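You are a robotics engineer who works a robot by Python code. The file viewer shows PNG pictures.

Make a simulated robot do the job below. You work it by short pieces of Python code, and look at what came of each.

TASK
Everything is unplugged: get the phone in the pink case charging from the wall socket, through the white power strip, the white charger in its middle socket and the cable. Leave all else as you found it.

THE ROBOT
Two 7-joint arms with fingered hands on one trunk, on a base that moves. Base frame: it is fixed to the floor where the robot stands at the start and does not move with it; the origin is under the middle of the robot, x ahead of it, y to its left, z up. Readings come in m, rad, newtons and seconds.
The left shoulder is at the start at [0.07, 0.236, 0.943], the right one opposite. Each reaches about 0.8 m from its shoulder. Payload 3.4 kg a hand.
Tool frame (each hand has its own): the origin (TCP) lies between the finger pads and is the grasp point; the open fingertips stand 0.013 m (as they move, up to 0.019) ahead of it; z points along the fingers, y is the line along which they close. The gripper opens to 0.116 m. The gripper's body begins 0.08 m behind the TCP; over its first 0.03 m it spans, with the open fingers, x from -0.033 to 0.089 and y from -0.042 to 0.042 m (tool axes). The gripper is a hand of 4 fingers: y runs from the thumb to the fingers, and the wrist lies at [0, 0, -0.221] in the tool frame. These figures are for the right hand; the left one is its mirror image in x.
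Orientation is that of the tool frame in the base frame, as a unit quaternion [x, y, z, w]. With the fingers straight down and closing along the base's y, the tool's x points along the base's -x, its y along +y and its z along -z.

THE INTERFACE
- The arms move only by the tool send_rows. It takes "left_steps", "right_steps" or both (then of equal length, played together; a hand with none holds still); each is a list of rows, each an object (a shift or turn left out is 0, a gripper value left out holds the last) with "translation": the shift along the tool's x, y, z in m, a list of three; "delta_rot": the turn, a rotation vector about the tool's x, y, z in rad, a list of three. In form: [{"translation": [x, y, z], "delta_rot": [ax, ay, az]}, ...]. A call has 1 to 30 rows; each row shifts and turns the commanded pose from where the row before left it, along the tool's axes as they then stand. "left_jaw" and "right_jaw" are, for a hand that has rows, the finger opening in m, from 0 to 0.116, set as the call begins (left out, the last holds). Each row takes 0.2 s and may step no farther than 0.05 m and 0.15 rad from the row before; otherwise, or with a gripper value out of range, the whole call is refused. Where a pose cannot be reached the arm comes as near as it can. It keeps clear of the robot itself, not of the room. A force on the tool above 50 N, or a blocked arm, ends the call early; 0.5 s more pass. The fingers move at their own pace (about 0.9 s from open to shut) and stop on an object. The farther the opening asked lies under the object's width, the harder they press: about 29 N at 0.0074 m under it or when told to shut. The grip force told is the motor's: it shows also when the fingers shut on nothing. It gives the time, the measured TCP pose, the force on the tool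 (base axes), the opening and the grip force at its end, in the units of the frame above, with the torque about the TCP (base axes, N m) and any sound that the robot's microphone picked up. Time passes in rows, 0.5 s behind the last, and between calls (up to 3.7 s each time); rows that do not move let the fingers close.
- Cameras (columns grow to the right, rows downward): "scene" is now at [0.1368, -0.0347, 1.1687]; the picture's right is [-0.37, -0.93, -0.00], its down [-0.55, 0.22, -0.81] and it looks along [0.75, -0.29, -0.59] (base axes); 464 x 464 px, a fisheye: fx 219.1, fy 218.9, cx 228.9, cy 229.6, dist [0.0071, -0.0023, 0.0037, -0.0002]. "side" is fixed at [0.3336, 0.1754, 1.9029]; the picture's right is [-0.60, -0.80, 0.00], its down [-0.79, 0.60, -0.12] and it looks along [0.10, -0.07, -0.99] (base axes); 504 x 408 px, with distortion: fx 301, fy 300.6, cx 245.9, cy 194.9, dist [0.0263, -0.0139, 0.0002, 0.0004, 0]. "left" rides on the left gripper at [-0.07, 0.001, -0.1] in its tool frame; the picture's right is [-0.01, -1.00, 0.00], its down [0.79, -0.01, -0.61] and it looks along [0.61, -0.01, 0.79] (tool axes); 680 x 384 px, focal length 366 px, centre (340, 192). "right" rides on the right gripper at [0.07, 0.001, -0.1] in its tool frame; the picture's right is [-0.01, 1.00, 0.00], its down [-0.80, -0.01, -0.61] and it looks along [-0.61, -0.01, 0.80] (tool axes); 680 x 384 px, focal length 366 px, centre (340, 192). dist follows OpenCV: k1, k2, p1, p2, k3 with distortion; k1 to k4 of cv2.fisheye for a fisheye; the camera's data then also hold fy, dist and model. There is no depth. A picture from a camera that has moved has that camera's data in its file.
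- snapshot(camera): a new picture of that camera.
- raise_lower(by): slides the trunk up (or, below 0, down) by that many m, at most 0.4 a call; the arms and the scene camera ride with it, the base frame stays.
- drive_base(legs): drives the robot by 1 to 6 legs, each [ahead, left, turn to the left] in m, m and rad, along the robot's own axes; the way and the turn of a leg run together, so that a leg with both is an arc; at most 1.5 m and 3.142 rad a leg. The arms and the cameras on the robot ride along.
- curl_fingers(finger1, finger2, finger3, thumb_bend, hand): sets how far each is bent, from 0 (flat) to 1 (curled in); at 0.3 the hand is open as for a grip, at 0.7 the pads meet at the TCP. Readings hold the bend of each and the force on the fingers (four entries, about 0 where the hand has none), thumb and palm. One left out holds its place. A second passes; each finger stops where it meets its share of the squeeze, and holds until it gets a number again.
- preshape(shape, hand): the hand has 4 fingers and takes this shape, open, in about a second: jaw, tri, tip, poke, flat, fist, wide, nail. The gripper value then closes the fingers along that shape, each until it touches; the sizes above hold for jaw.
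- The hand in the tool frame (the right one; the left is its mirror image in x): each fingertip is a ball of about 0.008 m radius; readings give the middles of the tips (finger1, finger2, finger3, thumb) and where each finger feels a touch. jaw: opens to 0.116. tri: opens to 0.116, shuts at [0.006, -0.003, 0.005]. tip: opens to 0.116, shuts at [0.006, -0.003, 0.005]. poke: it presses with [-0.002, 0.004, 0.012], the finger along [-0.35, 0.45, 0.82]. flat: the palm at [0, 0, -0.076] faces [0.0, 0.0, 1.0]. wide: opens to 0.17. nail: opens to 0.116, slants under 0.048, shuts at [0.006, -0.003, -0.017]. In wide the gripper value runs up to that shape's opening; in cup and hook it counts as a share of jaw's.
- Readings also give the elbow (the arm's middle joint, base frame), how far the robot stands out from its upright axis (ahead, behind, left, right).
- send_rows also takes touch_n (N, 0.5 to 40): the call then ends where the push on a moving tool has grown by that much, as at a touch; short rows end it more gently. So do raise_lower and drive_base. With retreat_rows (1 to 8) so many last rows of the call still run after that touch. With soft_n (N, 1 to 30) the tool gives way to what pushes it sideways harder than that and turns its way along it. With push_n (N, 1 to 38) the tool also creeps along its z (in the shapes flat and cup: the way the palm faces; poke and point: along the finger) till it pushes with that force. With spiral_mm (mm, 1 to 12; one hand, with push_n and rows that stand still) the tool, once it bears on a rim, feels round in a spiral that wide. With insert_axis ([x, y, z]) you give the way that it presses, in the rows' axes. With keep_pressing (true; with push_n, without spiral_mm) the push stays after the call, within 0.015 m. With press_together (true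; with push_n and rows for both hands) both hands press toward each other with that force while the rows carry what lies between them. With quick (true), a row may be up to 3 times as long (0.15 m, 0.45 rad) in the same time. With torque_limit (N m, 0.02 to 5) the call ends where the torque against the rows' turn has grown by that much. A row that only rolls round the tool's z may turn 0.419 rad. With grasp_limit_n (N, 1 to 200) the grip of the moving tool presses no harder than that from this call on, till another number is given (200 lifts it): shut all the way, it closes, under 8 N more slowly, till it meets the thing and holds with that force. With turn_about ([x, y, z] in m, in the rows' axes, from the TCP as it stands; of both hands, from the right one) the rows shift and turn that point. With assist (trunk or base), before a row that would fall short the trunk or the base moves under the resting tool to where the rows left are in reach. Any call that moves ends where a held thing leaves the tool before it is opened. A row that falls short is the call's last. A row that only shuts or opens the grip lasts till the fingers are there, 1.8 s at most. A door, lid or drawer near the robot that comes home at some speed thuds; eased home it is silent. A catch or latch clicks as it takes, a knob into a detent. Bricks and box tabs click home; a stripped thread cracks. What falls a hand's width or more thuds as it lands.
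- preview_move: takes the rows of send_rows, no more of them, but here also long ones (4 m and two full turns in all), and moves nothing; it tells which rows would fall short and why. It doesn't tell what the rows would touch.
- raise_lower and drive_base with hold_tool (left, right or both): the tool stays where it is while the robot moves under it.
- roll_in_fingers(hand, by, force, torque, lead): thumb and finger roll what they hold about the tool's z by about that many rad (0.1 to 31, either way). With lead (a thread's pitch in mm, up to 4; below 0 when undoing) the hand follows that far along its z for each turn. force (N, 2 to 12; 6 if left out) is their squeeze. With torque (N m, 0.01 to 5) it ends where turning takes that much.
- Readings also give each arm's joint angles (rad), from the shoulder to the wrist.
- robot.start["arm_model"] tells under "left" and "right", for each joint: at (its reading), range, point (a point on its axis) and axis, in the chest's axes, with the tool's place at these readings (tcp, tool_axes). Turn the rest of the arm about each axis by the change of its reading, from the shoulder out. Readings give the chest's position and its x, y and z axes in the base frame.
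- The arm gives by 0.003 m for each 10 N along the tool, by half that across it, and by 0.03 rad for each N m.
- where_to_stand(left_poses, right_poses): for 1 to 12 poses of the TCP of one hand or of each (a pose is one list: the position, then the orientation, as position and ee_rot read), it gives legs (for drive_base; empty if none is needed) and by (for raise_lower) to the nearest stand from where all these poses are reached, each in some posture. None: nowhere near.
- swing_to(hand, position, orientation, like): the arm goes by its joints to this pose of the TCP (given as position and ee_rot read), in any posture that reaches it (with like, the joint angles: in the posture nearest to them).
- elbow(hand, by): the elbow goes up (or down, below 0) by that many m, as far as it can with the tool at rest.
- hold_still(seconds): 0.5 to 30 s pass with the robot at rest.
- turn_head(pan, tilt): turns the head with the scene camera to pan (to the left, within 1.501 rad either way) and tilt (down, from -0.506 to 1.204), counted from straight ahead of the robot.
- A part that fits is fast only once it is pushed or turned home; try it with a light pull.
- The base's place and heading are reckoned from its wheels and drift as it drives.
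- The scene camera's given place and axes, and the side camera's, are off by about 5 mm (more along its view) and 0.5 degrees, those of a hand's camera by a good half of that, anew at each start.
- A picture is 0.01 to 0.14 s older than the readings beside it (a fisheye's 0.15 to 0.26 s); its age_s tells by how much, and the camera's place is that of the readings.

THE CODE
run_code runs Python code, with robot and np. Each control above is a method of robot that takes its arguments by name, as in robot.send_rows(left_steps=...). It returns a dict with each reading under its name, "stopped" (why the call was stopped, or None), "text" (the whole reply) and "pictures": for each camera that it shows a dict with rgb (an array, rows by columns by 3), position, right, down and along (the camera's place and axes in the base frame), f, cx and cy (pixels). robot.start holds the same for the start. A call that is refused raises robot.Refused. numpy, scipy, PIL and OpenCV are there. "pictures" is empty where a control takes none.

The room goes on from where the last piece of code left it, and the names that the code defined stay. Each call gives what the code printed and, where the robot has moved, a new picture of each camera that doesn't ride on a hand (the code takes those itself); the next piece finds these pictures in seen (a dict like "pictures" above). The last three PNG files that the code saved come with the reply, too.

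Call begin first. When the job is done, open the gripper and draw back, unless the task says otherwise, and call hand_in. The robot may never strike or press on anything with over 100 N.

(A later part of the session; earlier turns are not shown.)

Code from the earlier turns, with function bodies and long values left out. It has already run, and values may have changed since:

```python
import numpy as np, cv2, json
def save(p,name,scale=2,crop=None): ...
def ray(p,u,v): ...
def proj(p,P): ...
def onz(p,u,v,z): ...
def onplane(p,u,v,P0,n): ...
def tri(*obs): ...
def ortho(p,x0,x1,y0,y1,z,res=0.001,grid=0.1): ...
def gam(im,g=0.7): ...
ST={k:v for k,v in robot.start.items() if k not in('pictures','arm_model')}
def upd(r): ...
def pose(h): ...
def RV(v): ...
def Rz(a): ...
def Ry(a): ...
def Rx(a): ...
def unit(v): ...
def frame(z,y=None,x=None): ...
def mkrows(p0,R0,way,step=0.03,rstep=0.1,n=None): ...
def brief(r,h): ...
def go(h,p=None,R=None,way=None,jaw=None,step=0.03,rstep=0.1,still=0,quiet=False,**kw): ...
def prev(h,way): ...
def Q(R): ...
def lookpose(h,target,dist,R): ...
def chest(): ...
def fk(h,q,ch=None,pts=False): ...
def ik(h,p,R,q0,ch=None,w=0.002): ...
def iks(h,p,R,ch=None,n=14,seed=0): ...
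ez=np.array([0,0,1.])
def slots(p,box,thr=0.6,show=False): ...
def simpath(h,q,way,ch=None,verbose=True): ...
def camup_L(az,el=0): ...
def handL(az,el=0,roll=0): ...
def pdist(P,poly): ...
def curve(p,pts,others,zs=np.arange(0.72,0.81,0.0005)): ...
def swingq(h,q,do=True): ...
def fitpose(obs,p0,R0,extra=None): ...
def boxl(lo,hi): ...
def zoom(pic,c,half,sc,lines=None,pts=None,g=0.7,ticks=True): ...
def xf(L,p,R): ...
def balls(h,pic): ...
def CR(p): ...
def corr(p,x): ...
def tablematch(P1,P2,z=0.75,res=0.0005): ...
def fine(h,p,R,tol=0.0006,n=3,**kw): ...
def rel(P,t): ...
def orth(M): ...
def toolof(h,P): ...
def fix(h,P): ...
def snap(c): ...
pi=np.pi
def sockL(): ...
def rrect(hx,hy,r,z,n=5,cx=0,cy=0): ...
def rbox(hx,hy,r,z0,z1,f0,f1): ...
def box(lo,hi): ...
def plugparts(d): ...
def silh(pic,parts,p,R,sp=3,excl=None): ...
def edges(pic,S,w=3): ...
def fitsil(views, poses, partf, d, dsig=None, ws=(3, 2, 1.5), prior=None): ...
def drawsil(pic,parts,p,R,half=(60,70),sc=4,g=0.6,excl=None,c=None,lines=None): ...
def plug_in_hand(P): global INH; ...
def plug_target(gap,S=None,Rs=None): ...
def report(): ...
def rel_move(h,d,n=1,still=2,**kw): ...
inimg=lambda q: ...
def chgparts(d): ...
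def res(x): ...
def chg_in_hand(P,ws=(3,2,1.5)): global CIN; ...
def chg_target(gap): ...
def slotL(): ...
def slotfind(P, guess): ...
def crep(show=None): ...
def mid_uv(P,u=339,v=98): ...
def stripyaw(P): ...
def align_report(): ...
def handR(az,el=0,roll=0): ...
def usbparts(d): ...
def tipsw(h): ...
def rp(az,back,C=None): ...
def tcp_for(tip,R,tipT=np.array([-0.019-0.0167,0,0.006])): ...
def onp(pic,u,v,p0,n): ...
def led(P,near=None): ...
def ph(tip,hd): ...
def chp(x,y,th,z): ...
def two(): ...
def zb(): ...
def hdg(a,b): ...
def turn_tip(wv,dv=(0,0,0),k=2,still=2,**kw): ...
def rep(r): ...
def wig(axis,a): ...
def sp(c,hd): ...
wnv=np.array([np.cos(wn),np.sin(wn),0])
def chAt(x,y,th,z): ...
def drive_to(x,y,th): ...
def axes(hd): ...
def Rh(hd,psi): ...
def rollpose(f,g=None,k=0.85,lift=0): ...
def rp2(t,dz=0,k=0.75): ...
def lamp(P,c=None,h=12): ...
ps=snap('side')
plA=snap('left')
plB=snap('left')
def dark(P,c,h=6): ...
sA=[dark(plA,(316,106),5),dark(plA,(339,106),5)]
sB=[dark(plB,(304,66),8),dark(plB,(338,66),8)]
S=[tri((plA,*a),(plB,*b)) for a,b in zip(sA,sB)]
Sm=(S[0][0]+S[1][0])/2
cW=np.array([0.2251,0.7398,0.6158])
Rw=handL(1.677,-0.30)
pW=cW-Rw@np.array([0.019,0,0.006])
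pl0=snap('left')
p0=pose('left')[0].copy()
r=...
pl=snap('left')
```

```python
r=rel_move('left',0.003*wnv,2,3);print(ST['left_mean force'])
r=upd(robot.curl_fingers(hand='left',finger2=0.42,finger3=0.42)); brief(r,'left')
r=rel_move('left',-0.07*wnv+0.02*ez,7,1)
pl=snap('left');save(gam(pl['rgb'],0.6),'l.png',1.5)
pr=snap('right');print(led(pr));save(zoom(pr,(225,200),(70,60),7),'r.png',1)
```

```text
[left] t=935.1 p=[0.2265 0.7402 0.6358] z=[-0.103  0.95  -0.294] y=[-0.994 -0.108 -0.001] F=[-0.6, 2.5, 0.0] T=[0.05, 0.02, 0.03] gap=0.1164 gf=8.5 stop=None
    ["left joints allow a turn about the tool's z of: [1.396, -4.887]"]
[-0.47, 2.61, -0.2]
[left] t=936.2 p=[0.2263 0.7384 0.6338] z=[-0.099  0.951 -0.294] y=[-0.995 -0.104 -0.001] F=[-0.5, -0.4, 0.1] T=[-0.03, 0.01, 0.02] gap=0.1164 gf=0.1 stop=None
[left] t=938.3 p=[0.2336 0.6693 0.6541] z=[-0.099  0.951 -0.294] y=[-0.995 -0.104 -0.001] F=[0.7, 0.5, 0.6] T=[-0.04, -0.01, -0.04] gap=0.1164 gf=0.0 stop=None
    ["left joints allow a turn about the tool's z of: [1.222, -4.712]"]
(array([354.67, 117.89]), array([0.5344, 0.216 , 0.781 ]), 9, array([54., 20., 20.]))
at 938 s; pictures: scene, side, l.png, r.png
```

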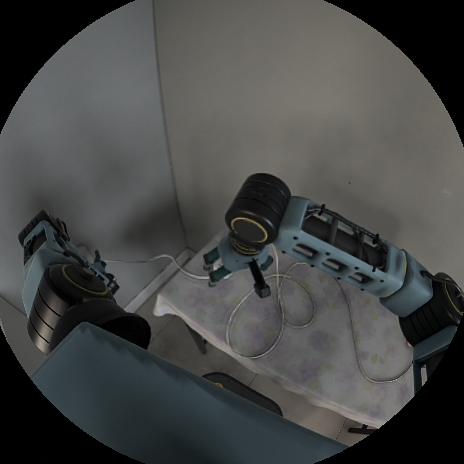

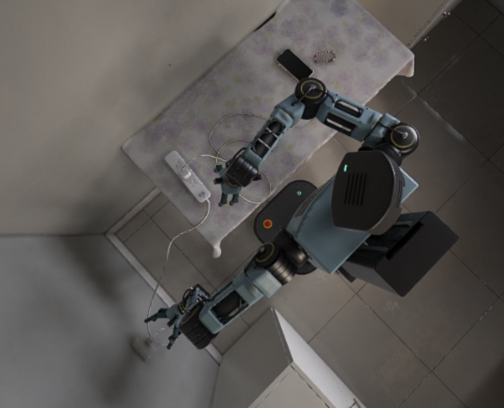

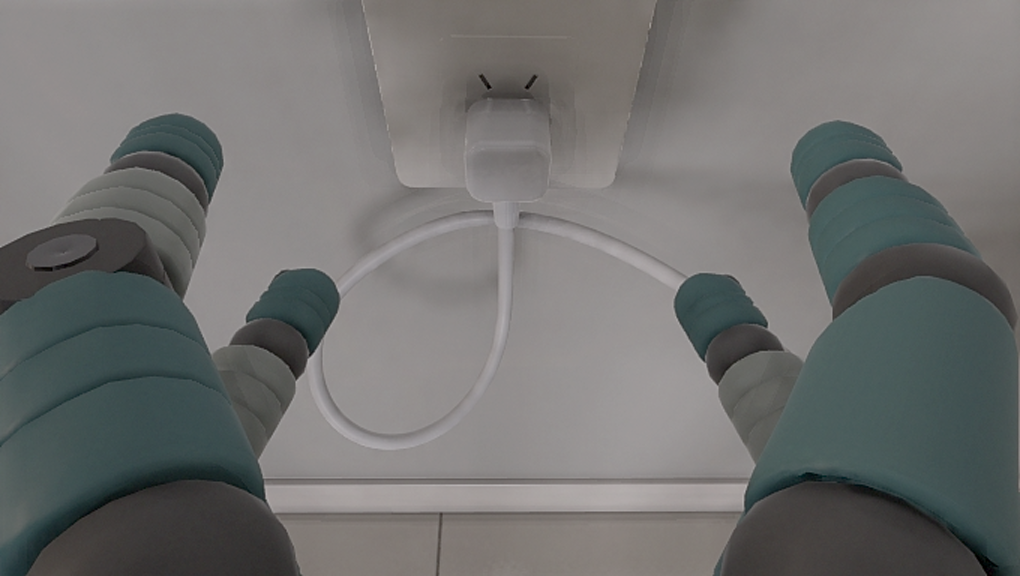

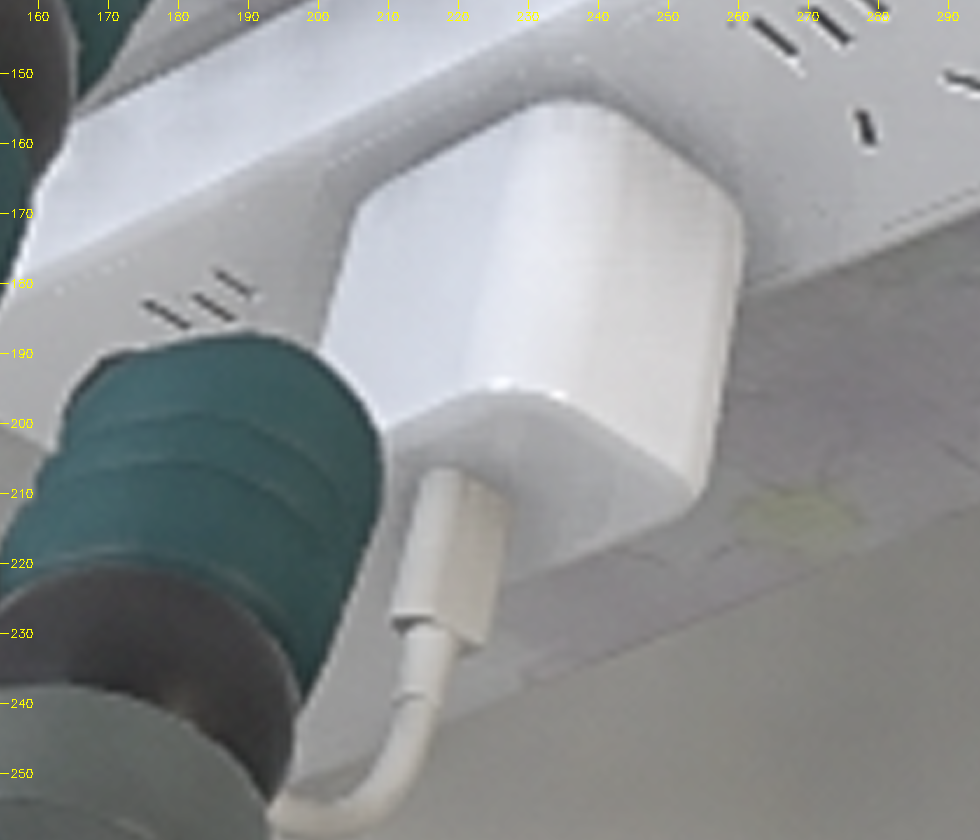

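```python
way=[(np.array([0.27,0.62,0.80]),handL(1.6,-0.35)),(np.array([0.40,0.60,0.93]),handL(1.35,-0.35))]
simpath('left',ST['left_joint angles'],way)
r=go('left',way=way);print(ST['left_joint angles'],ST['left_elbow'])
p,R=pose('right')
def Rdown(hd,pitch):
    a,n=axes(hd);return RV(-n*pitch)@np.stack([-a,n,-ez],1)
print(Rdown(0.16,0.3).round(3))
way=[(p+np.array([0.03,-0.08,0.04]),R),(np.array([0.60,-0.2,0.92]),Rdown(0.6,0.3)),(np.array([0.64,-0.385,0.83]),Rdown(0.16,-0.15))]
simpath('right',ST['right_joint angles'],way);prev('right',way)
```

```text
[ 0.52  2.02 -1.64  2.16  0.04 -1.36 -2.04] margin 0.35 err 0.0 elbow [0.14 0.41 1.15]
[ 0.49  2.27 -1.14  2.34  0.3  -1.2  -2.43] margin 0.18 err 0.0 elbow [0.13 0.38 1.21]
[left] t=941.5 p=[0.4024 0.599  0.9276] z=[ 0.199  0.917 -0.345] y=[-0.977  0.213  0.003] F=[0.0, 0.6, -0.6] T=[-0.01, 0.01, 0.0] gap=0.1165 gf=0.1 stop=None
    ["left joints allow a turn about the tool's z of: [1.047, -6.283]"]
[0.799, 2.178, -1.332, 2.325, 0.253, -1.264, -2.616] [0.1034, 0.3848, 1.1746]
[[-0.943 -0.159  0.292]
 [-0.152  0.987  0.047]
 [-0.296  0.    -0.955]]
[ 1.46  0.13 -1.25  1.87  1.34 -1.67 -0.83] margin 0.34 err 0.0 elbow [ 0.55 -0.28  1.06]
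[ 1.22  1.04 -1.    2.32  1.42 -1.66 -0.85] margin 0.19 err 0.0 elbow [ 0.46 -0.51  1.04]
[ 1.03  1.21 -1.02  1.81  1.48 -1.78 -1.06] margin 0.19 err 0.0 elbow [ 0.42 -0.54  1.03]
9 every row is in reach
right fingertips at the last pose, as now bent (base frame): [[0.613, -0.329, 0.828], [0.65, -0.323, 0.821], [0.669, -0.438, 0.821], [0.632, -0.444, 0.827]]
at 941 s; pictures: scene, side
```

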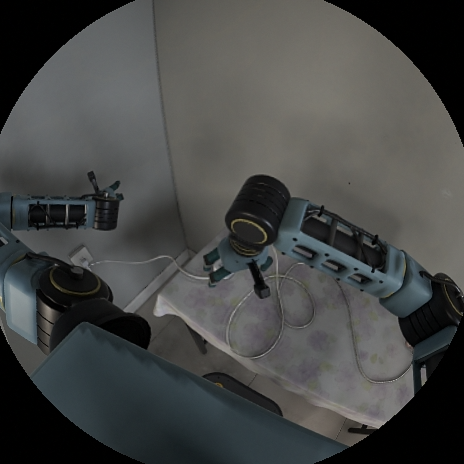

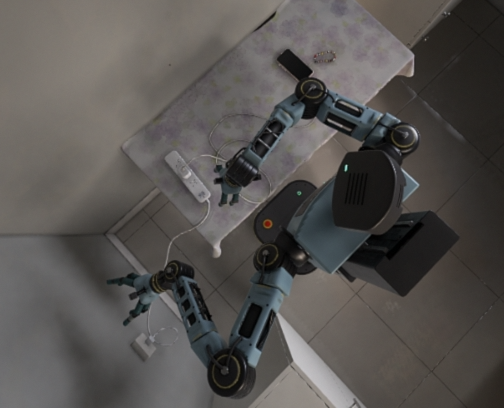

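```python
r=go('right',way=way[:2])
r=upd(robot.preshape(shape='jaw',hand='right'))
r=go('right',way=way[2:],still=2)
r=upd(robot.curl_fingers(hand='right',finger1=0.4,thumb_bend=0.4,finger2=0.55,finger3=0.55))
prA=snap('right')
r=go('right',np.array([0.655,-0.39,0.79]),Rdown(0.16,-0.15),step=0.01,still=2)
prB=snap('right')
save(gam(prB['rgb'],0.8),'r.png',1.5)
save(zoom(prA,(335,110),(80,70),6),'a.png',1);save(zoom(prB,(335,130),(80,70),6),'b.png',1)
```

```text
[right] t=944.6 p=[ 0.6002 -0.1995  0.9197] z=[ 0.245  0.17  -0.954] y=[-0.571  0.821 -0.   ] F=[0.9, -0.7, -0.6] T=[-0.02, 0.01, -0.02] gap=0.1004 gf=0.0 stop=None
    ["right joints allow a turn about the tool's z of: [3.84, -2.094]"]
[right] t=948.1 p=[ 0.6411 -0.3848  0.8271] z=[-0.148 -0.024 -0.989] y=[-0.158  0.987 -0.   ] F=[-0.4, -1.1, 0.5] T=[0.01, 0.02, -0.03] gap=0.1158 gf=0.1 stop=None
    ["right joints allow a turn about the tool's z of: [4.014, -1.92]"]
[right] t=950.9 p=[ 0.6532 -0.3889  0.792 ] z=[-0.15  -0.024 -0.988] y=[-0.158  0.987  0.   ] F=[-1.1, 0.3, -0.4] T=[0.01, 0.01, 0.02] gap=0.088 gf=0.0 stop=None
    ["right joints allow a turn about the tool's z of: [4.014, -1.92]"]
at 951 s; pictures: scene, side, r.png, a.png, b.png
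```

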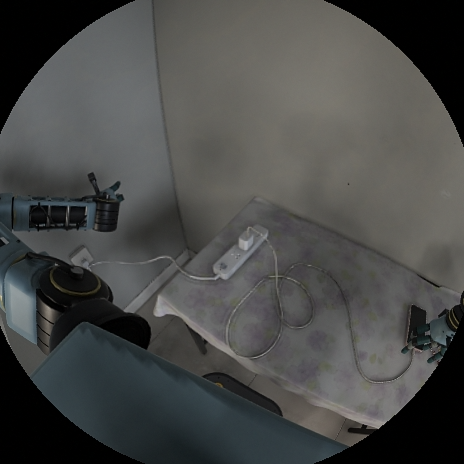

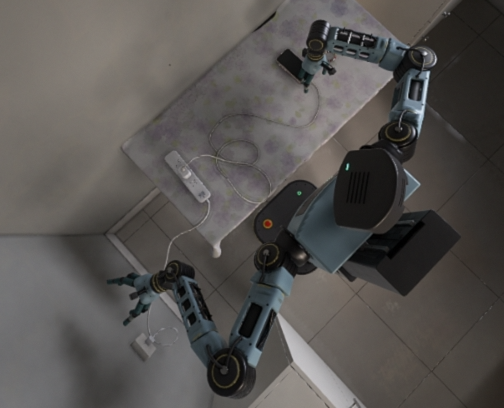

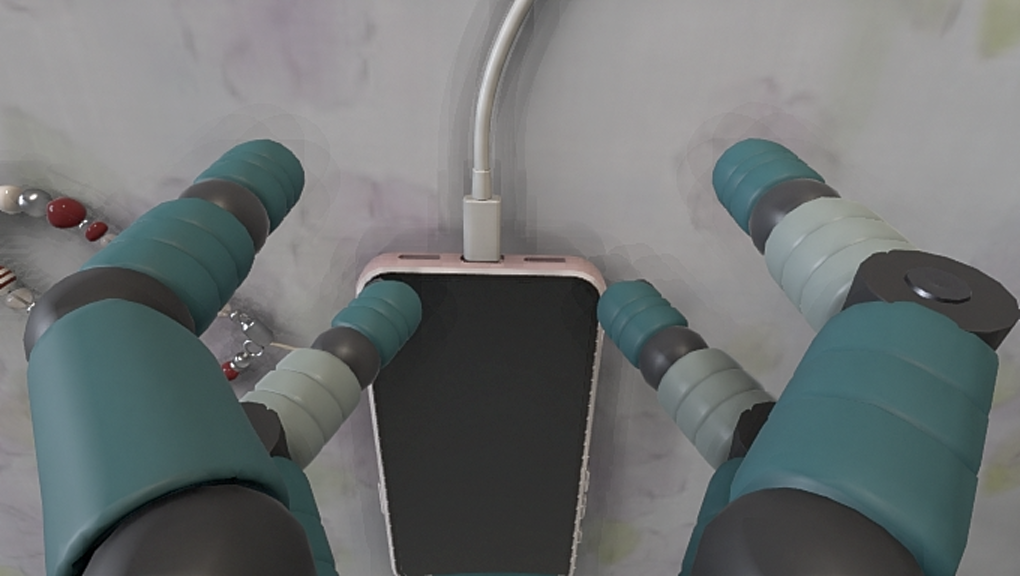

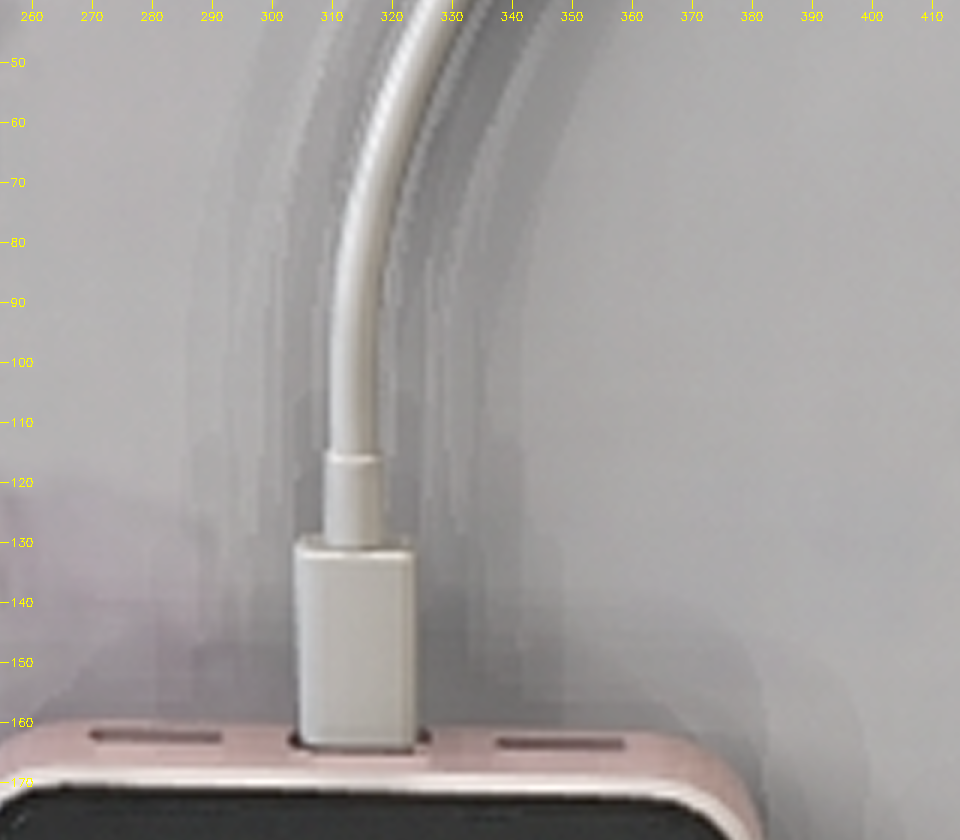

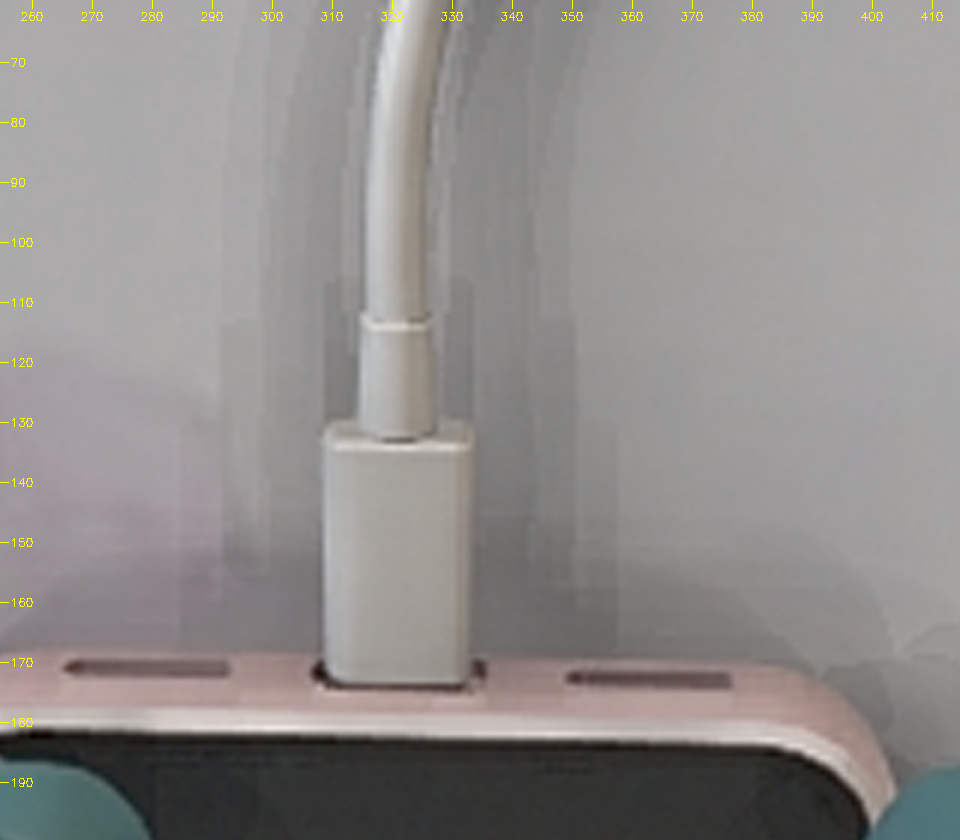

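```python
print(tri((prA,314,131.5),(prB,321.3,133.8)),tri((prA,314.5,164.3),(prB,321,173.7)))
u1=onz(prB,321.3,133.8,0.7605);u2=onz(prB,321,173.7,0.7605);print(u1,u2,hdg(u1,u2),np.linalg.norm(u1-u2),onz(prA,314,131.5,0.7605),onz(prA,314.5,164.3,0.7605))
e1=onz(prB,262,181,0.762);e2=onz(prB,380,183.5,0.762);hp=hdg(e1,e2)-pi/2;print(hp)
ap,np_=axes(hp);pinR=np.array([-0.019,0,0.006])
Pp=u2-0.0135*ap;Pp[2]=0.7615;Rp=Rdown(hp,-0.15);pp=Pp-Rp@pinR
r=go('right',pp+0.014*ez,Rp,step=0.01,still=2)
r=go('right',pp,Rp,step=0.002,touch_n=2)
print(tipsw('right'),Pp)
pr=snap('right');save(gam(pr['rgb'],0.8),'r.png',1.5)
```

```text
(array([ 0.6614, -0.3974,  0.7326]), [0.0003, 0.0003]) (array([ 0.6754, -0.3948,  0.7473]), [0.0004, 0.0004])
[ 0.6516 -0.3974  0.7605] [ 0.6693 -0.3953  0.7605] 0.11944943961222866 0.01781423460551435 [ 0.6511 -0.3968  0.7605] [ 0.6691 -0.3945  0.7605]
0.12810599660356337
[right] t=952.1 p=[ 0.6375 -0.3973  0.7835] z=[-0.149 -0.02  -0.989] y=[-0.132  0.991 -0.   ] F=[0.4, -0.2, -1.0] T=[-0.04, -0.01, 0.05] gap=0.088 gf=0.1 stop=None
    ["right joints allow a turn about the tool's z of: [4.014, -1.92]"]
[right] t=953.9 p=[ 0.6387 -0.3992  0.7716] z=[-0.143 -0.013 -0.99 ] y=[-0.124  0.992  0.005] F=[-0.6, 0.4, -0.6] T=[0.01, 0.02, -0.01] gap=0.088 gf=0.0 stop=None
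    ["right joints allow a turn about the tool's z of: [4.014, -1.92]"]
[[ 0.6132 -0.3515  0.7706]
 [ 0.6525 -0.3674  0.7642]
 [ 0.6605 -0.4267  0.7642]
 [ 0.6255 -0.4537  0.7693]] [ 0.6559 -0.397   0.7615]
at 954 s; pictures: scene, side, r.png
```

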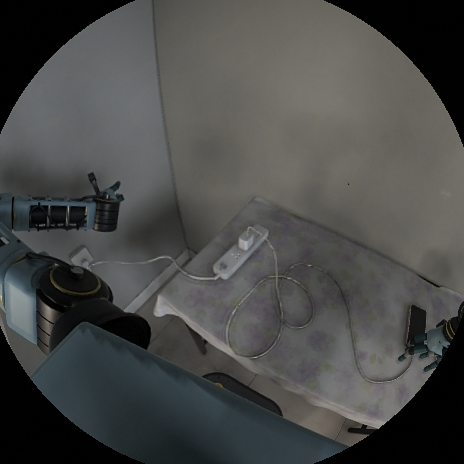

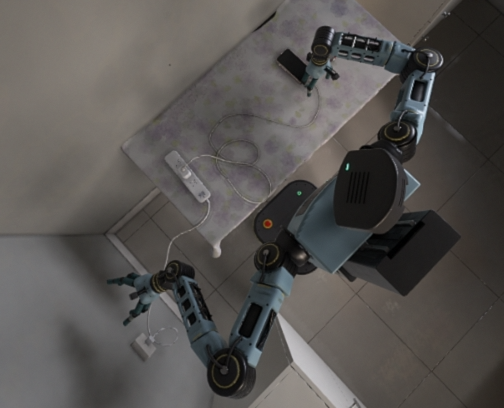

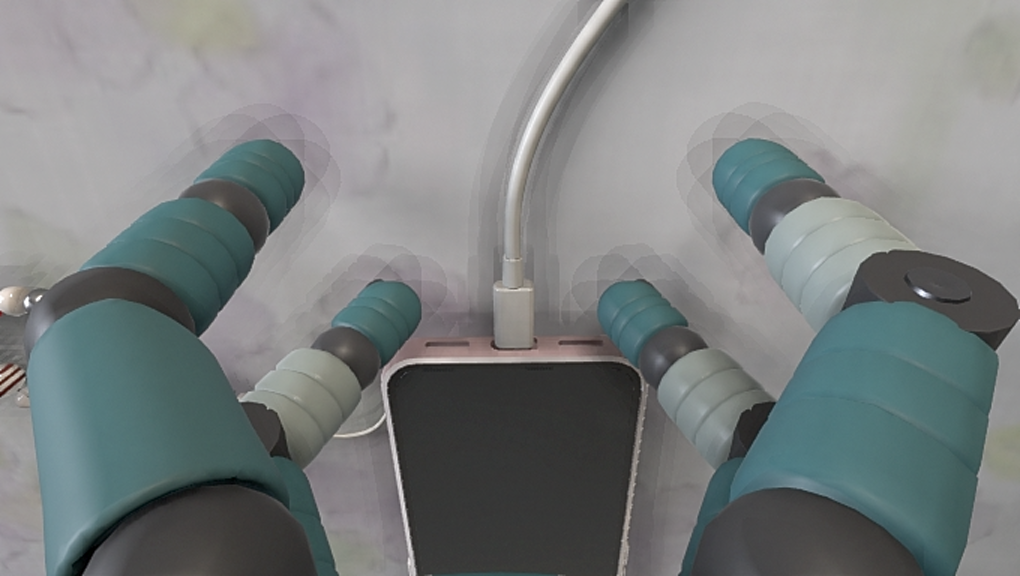

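```python
r=rel_move('right',[0,0,-0.006],6,1,touch_n=2);print(tipsw('right')[1:3])
p,R=pose('right')
r=go('right',np.array([pp[0],pp[1]-0.0005,p[2]+0.0012]),Rp,still=3);print(ST['right_mean force'],tipsw('right')[1:3])
pr0=snap('right')
r=upd(robot.curl_fingers(hand='right',finger2=0.8,finger3=0.8)); brief(r,'right')
r=upd(robot.hold_still(seconds=0.6));print(ST['right_mean force'],ST['right_finger forces'],ST.get('right_touch'),tipsw('right')[1:3])
pr1=snap('right');save(np.hstack([zoom(pr0,(340,210),(70,60),4),zoom(pr1,(340,210),(70,60),4)]),'r.png',1)
```

```text
[right] t=955.8 p=[ 0.6389 -0.4003  0.767 ] z=[-0.141 -0.013 -0.99 ] y=[-0.124  0.992  0.005] F=[0.1, 0.5, 0.8] T=[0.01, -0.01, 0.01] gap=0.088 gf=0.0 stop=stopped in row 7 (right hand): the force on the tool changed by as much as was asked; the commanded pose now lies on the row's line, as far along as the tool got
    ["right joints allow a turn about the tool's z of: [4.014, -1.92]", "stopped in row 7 (right hand): the force on the tool changed by as much as was asked; the commanded pose now lies on the row's line, as far along as the tool got"]
[[ 0.6527 -0.3685  0.7597]
 [ 0.6604 -0.426   0.7602]]
[right] t=956.8 p=[ 0.6374 -0.4009  0.7684] z=[-0.151 -0.019 -0.988] y=[-0.124  0.992 -0.001] F=[-0.4, -0.2, 0.5] T=[0.03, 0.0, 0.02] gap=0.088 gf=0.0 stop=None
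    ["right joints allow a turn about the tool's z of: [4.014, -1.92]"]
[0.18, -0.1, 0.05] [[ 0.6511 -0.3692  0.7607]
 [ 0.6589 -0.4293  0.7603]]
[right] t=957.8 p=[ 0.6374 -0.4006  0.7687] z=[-0.151 -0.019 -0.988] y=[-0.124  0.992 -0.001] F=[-0.3, 0.6, 1.0] T=[0.0, -0.02, 0.0] gap=0.088 gf=0.1 stop=None
[0.0, 0.58, 0.64] [0.0, 0.0, 0.1, 0.1, 0.0, 0.1] [None, [-0.0178, 0.0048, -0.0105], [-0.0185, -0.0048, -0.0106], None] [[ 0.6549 -0.3925  0.7656]
 [ 0.6572 -0.4031  0.766 ]]
at 958 s; pictures: scene, side, r.png
```

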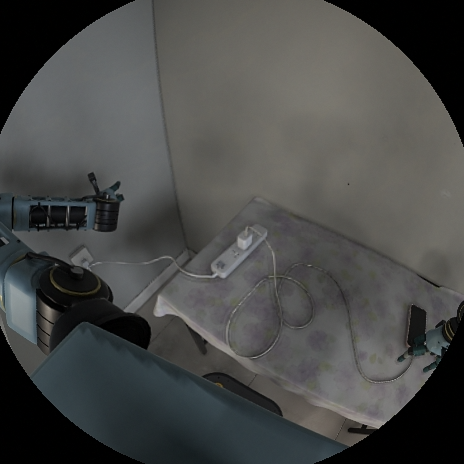

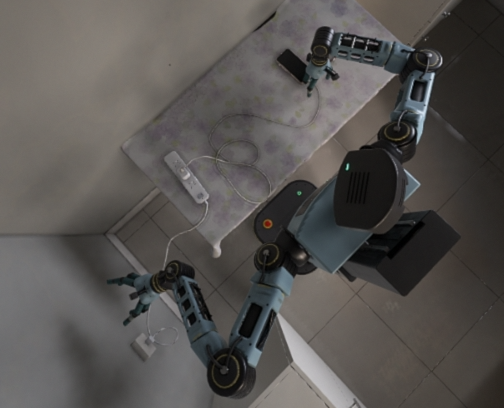

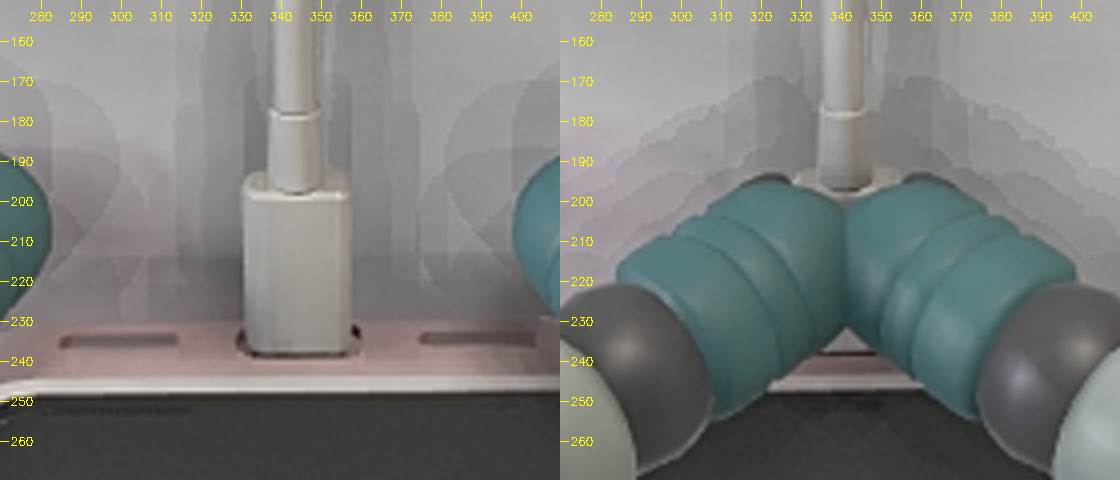

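```python
r=upd(robot.curl_fingers(hand='right',finger2=0.64,finger3=0.64)); print(tipsw('right')[1:3])
def strip_side(P):
    im=cv2.GaussianBlur(P['rgb'].astype(float).mean(2),(0,0),0.7)
    sub=im[135:215,150:222];th=(np.percentile(sub,97)+np.median(sub))/2
    m=cv2.morphologyEx((sub>th).astype(np.uint8),cv2.MORPH_OPEN,np.ones((5,5),np.uint8))
    n,lab,st,cen=cv2.connectedComponentsWithStats(m);i=1+np.argmax(st[1:,4]);vv,uu=np.nonzero(lab==i)
    X=np.array([onz(P,u+150,v+135,0.78)[:2] for u,v in zip(uu,vv)]);c=X.mean(0);w,V=np.linalg.eigh(np.cov(X.T));d=V[:,1]*np.sign(V[0,1])
    return c.round(4),round(float(np.arctan2(d[1],d[0])),3),len(X)
print('before',strip_side(ps))
ims=[]
for i in range(3):
    P=snap('side');print(ST['time_s'],strip_side(P));ims.append(zoom(P,(190,190),(50,60),4));r=upd(robot.hold_still(seconds=1.5))
save(np.hstack([zoom(ps,(190,190),(50,60),4)]+ims[::2]),'s.png',1)
```

```text
[[ 0.653  -0.3819  0.7607]
 [ 0.6564 -0.4137  0.7611]]
before (array([0.5898, 0.2203]), 0.083, 373)
959.3 (array([0.5984, 0.2296]), 0.028, 380)
961.1 (array([0.5882, 0.231 ]), 0.048, 373)
962.6 (array([0.5914, 0.2308]), 0.075, 357)
at 964 s; pictures: scene, side, s.png
```

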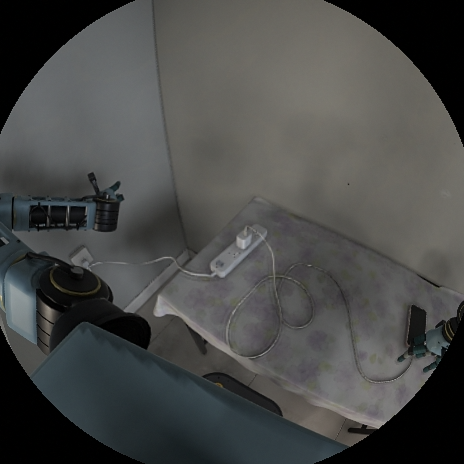

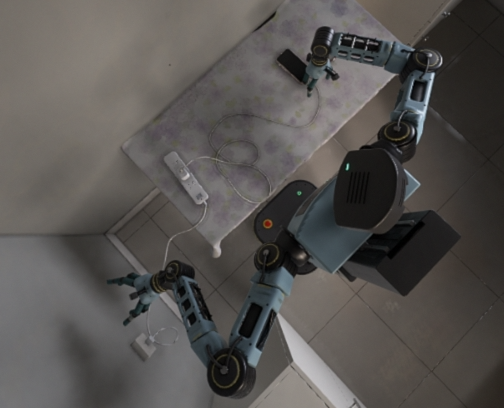

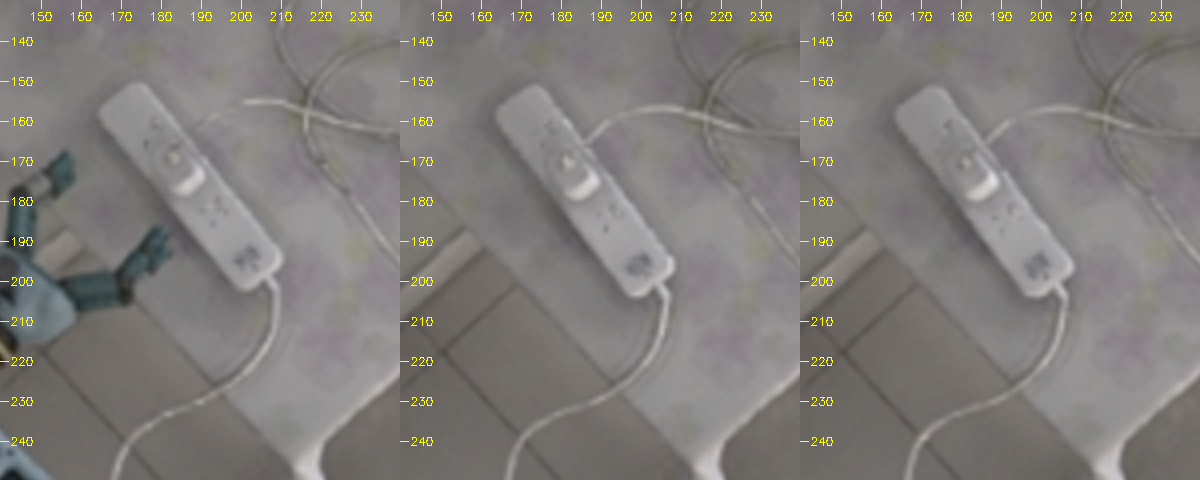

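```python
r=rel_move('right',[0,0,-0.0016],1,2);print(ST['right_mean force'],tipsw('right')[1:3])
r=upd(robot.curl_fingers(hand='right',finger2=0.705,finger3=0.705)); brief(r,'right')
print(ST['right_finger forces'],ST['right_bend'],ST.get('right_touch'),tipsw('right')[1:3])
pr1=snap('right')
gap=np.linalg.norm(np.subtract(*tipsw('right')[1:3]));print(gap)
if gap>0.02 and min(ST['right_finger forces'][1:3])>1.5:
    r=rel_move('right',-0.005*ap,4,2);print(ST['right_mean force'],ST['right_finger forces'],r.get('heard'))
pr2=snap('right')
save(np.hstack([zoom(pr1,(340,210),(70,60),4),zoom(pr2,(340,210),(70,60),4)]),'r.png',1)
print(strip_side(snap('side')))
```

```text
[right] t=964.7 p=[ 0.6363 -0.3998  0.7686] z=[-0.151 -0.019 -0.988] y=[-0.124  0.992 -0.001] F=[0.2, 0.4, 0.7] T=[0.03, -0.01, 0.02] gap=0.088 gf=0.1 stop=None
    ["right joints allow a turn about the tool's z of: [4.014, -1.92]"]
[-0.02, 0.1, 0.29] [[ 0.6519 -0.3809  0.7609]
 [ 0.6554 -0.4149  0.7612]]
[right] t=965.9 p=[ 0.6373 -0.3983  0.7681] z=[-0.149 -0.019 -0.989] y=[-0.122  0.993 -0.001] F=[-1.3, -0.9, 4.3] T=[0.0, -0.07, 0.0] gap=0.088 gf=6.6 stop=None
[0.0, 6.2, 6.2, 0.0, 0.1, 0.0] [0.4, 0.69, 0.7, 0.39] [None, [-0.0201, 0.0042, 0.0089], [-0.0202, -0.0036, 0.01], None] [[ 0.6544 -0.3881  0.7594]
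 [ 0.6558 -0.4045  0.7597]]
0.016412190591142895
(array([0.5974, 0.2325]), 0.014, 377)
at 966 s; pictures: scene, side, r.png
```

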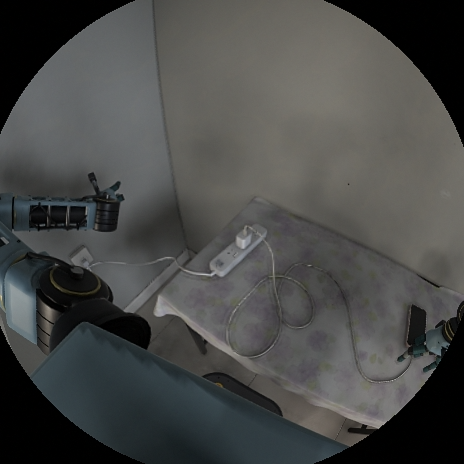

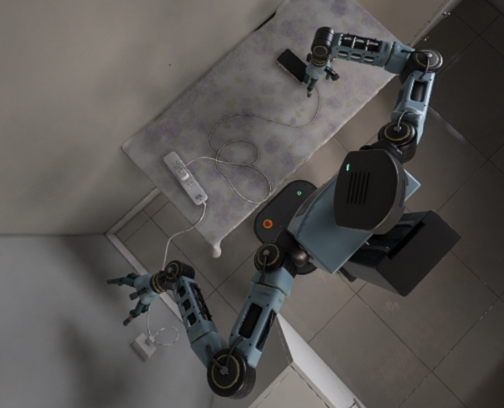

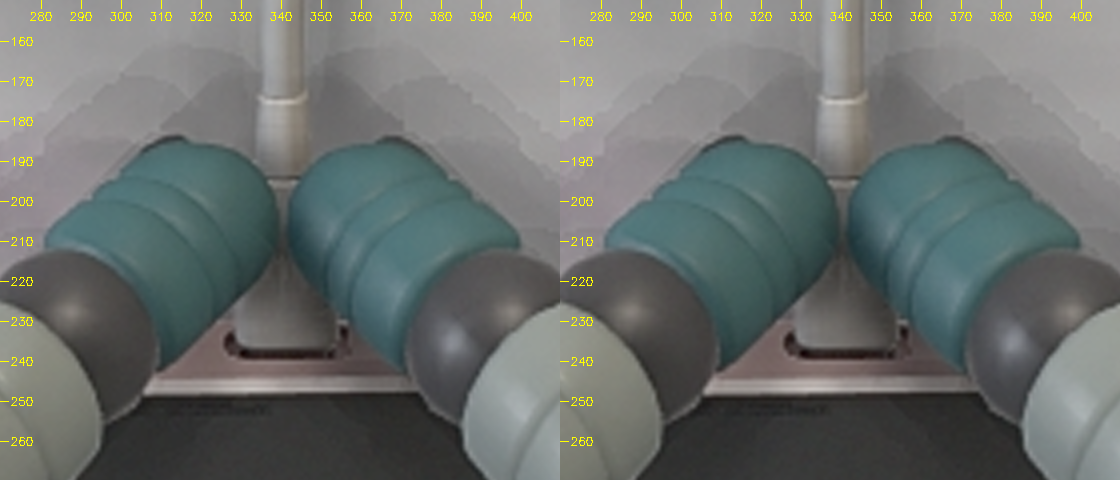

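```python
r=upd(robot.curl_fingers(hand='right',finger2=0.6,finger3=0.6)); brief(r,'right');print(tipsw('right')[1:3])
pr2=snap('right')
save(np.hstack([zoom(pr0,(340,210),(70,60),4),zoom(pr2,(340,210),(70,60),4)]),'r.png',1)
print(tri((prA,314,131.5),(prB,321.3,133.8),(pr0,344,198.7)),tri((prA,314.5,164.3),(prB,321,173.7),(pr0,344.5,237.7)))
print(strip_side(snap('side')))
```

```text
[right] t=967.3 p=[ 0.6378 -0.3984  0.7686] z=[-0.147 -0.023 -0.989] y=[-0.123  0.992 -0.005] F=[0.5, -1.1, 5.6] T=[-0.17, -0.15, -0.01] gap=0.088 gf=2.4 stop=None
[[ 0.6527 -0.3744  0.7593]
 [ 0.6576 -0.4168  0.7587]]
(array([ 0.6512, -0.397 ,  0.7608]), [0.0003, 0.0005, 0.0002]) (array([ 0.6694, -0.3947,  0.7599]), [0.0003, 0.0006, 0.0003])
(array([0.5971, 0.2358]), 0.01, 386)
at 967 s; pictures: scene, side, r.png
```

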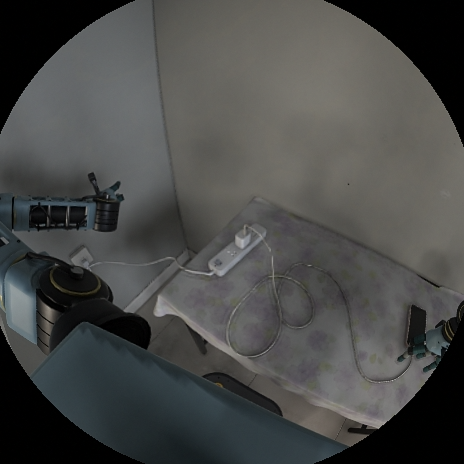

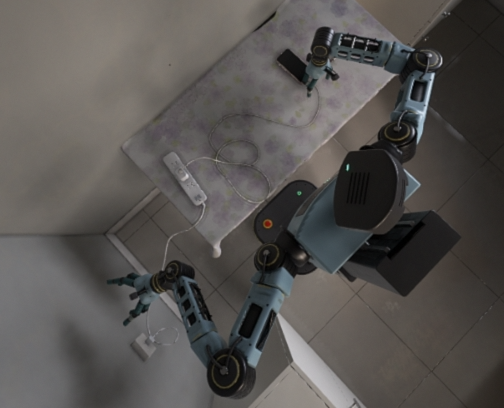

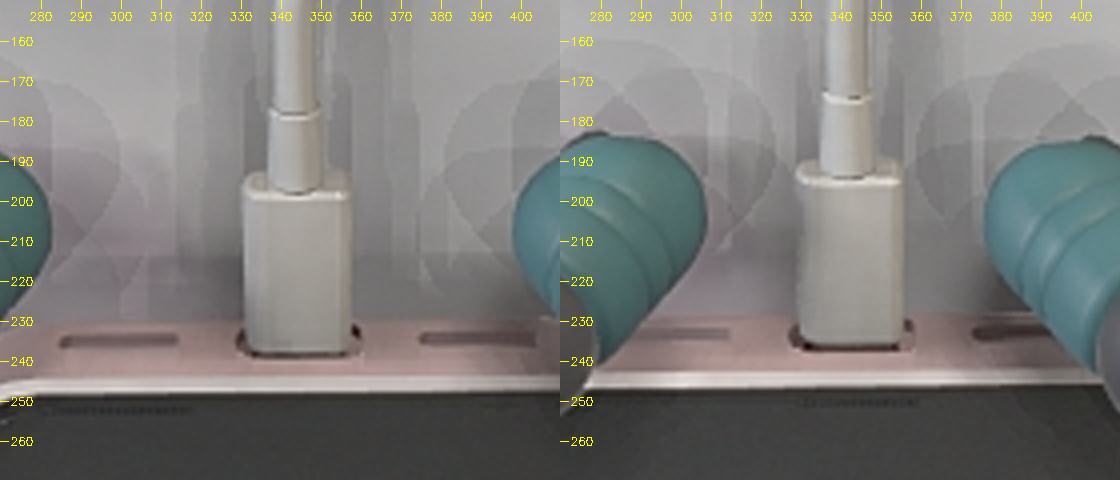

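```python
r=go('right',np.array([0.6532,-0.3889,0.792]),Rdown(0.16,-0.15),way=[(pose('right')[0]+0.012*ez,Rp),(np.array([0.6532,-0.3889,0.792]),Rdown(0.16,-0.15))],step=0.008,still=2)
prB2=snap('right')
save(np.hstack([zoom(prB,(322,150),(40,45),7),zoom(prB2,(322,150),(40,45),7)]),'r.png',1)
print(strip_side(snap('side')))
```

```text
[right] t=968.9 p=[ 0.6523 -0.3857  0.7889] z=[-0.154 -0.022 -0.988] y=[-0.16   0.987  0.003] F=[-0.5, 0.3, 0.2] T=[0.02, -0.03, -0.02] gap=0.088 gf=0.1 stop=None
    ["right joints allow a turn about the tool's z of: [4.014, -1.92]"]
(array([0.6058, 0.2385]), -0.08, 360)
at 969 s; pictures: scene, side, r.png
```

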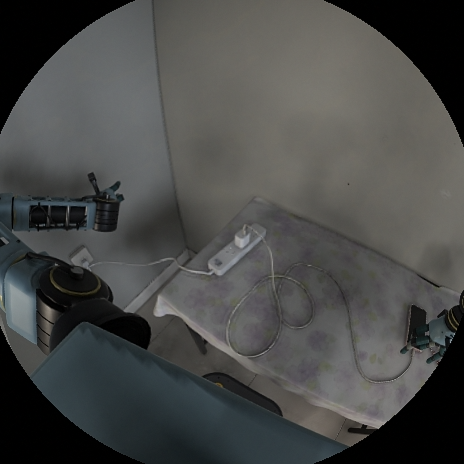

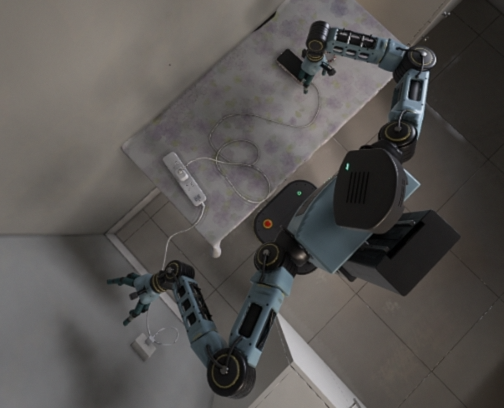

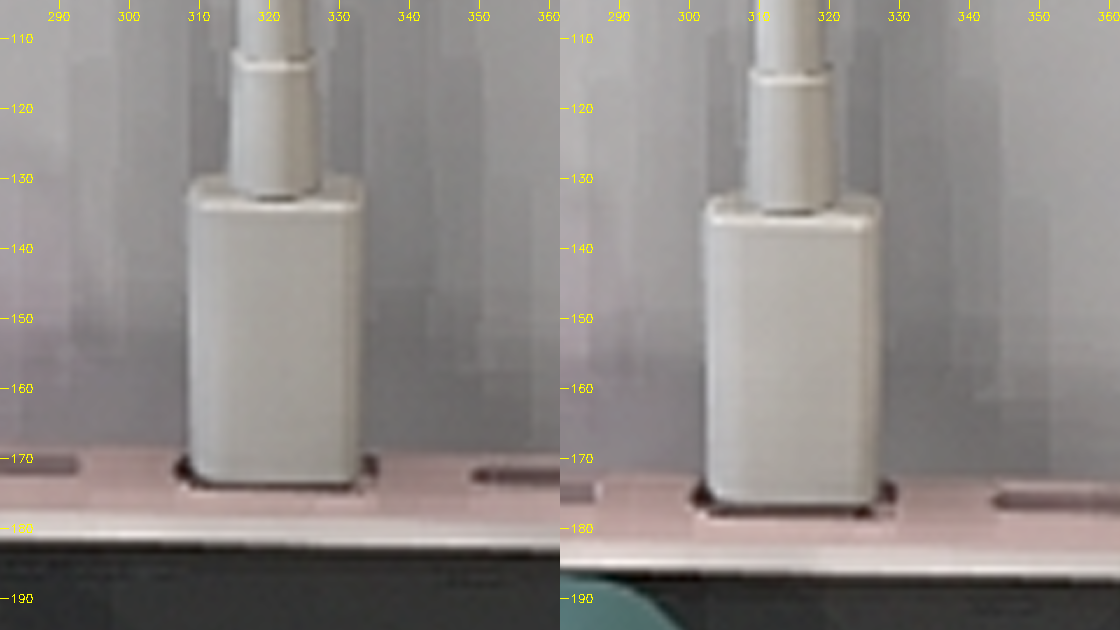

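```python
u1=onz(prB2,314.8,136.2,0.7603);u2=onz(prB2,314.8,176.7,0.7603);print(u1,u2)
Pp=u2-0.0125*ap;Pp[2]=0.7612;pp=Pp-Rp@np.array([-0.019,0,0.007]);print(pp)
r=go('right',pp+0.008*ez,Rp,step=0.01,still=2)
r=go('right',pp+0.0012*ez,Rp,step=0.002,still=3);print(ST['right_mean force'],tipsw('right')[1:3])
pr0=snap('right')
r=upd(robot.curl_fingers(hand='right',finger2=0.70,finger3=0.70)); brief(r,'right')
print(ST['right_finger forces'],ST['right_bend'],ST.get('right_touch'),tipsw('right')[1:3])
pr1=snap('right')
if min(ST['right_finger forces'][1:3])>1.5:
    r=rel_move('right',-0.006*ap,4,2);print(ST['right_mean force'],ST['right_finger forces'],r.get('heard'))
pr2=snap('right')
r=upd(robot.curl_fingers(hand='right',finger2=0.6,finger3=0.6)); brief(r,'right')
pr3=snap('right')
r=rel_move('right',[0,0,0.008],2,1)
save(np.vstack([np.hstack([zoom(pr0,(340,210),(70,55),4),zoom(pr1,(340,210),(70,55),4)]),np.hstack([zoom(pr2,(340,210),(70,55),4),zoom(pr3,(340,210),(70,55),4)])]),'r.png',1)
print(strip_side(snap('side')))
```

```text
[ 0.651  -0.3968  0.7603] [ 0.669  -0.3946  0.7603]
[ 0.639  -0.3985  0.771 ]
[right] t=969.9 p=[ 0.6369 -0.399   0.7773] z=[-0.147 -0.015 -0.989] y=[-0.128  0.992  0.004] F=[0.3, 0.1, -0.3] T=[0.02, -0.01, 0.01] gap=0.088 gf=0.0 stop=None
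    ["right joints allow a turn about the tool's z of: [4.014, -1.92]"]
[right] t=971.2 p=[ 0.6407 -0.3985  0.7712] z=[-0.147 -0.015 -0.989] y=[-0.128  0.992  0.004] F=[-0.1, -0.4, -0.1] T=[0.02, 0.0, -0.03] gap=0.088 gf=0.0 stop=None
    ["right joints allow a turn about the tool's z of: [4.014, -1.92]"]
[0.13, 0.31, -0.21] [[ 0.655  -0.374   0.7641]
 [ 0.6615 -0.4175  0.7631]]
[right] t=972.1 p=[ 0.6407 -0.3985  0.7714] z=[-0.147 -0.015 -0.989] y=[-0.128  0.992  0.004] F=[-0.1, 0.0, 0.3] T=[0.0, -0.02, 0.03] gap=0.088 gf=0.3 stop=None
[0.0, 0.2, 0.3, 0.0, 0.0, 0.1] [0.4, 0.7, 0.69, 0.39] [None, [-0.0205, 0.0043, 0.0098], None, None] [[ 0.6578 -0.3873  0.7635]
 [ 0.6598 -0.4046  0.7639]]
[right] t=973.0 p=[ 0.6408 -0.3985  0.7713] z=[-0.147 -0.015 -0.989] y=[-0.128  0.992  0.004] F=[0.5, -0.5, -1.2] T=[0.02, -0.01, 0.01] gap=0.088 gf=0.0 stop=None
[right] t=973.9 p=[ 0.6411 -0.3994  0.78  ] z=[-0.147 -0.013 -0.989] y=[-0.128  0.992  0.005] F=[-0.2, 1.3, 0.3] T=[-0.02, 0.03, -0.02] gap=0.088 gf=0.0 stop=None
    ["right joints allow a turn about the tool's z of: [4.014, -1.92]"]
(array([0.595 , 0.2421]), -0.023, 415)
at 974 s; pictures: scene, side, r.png
```

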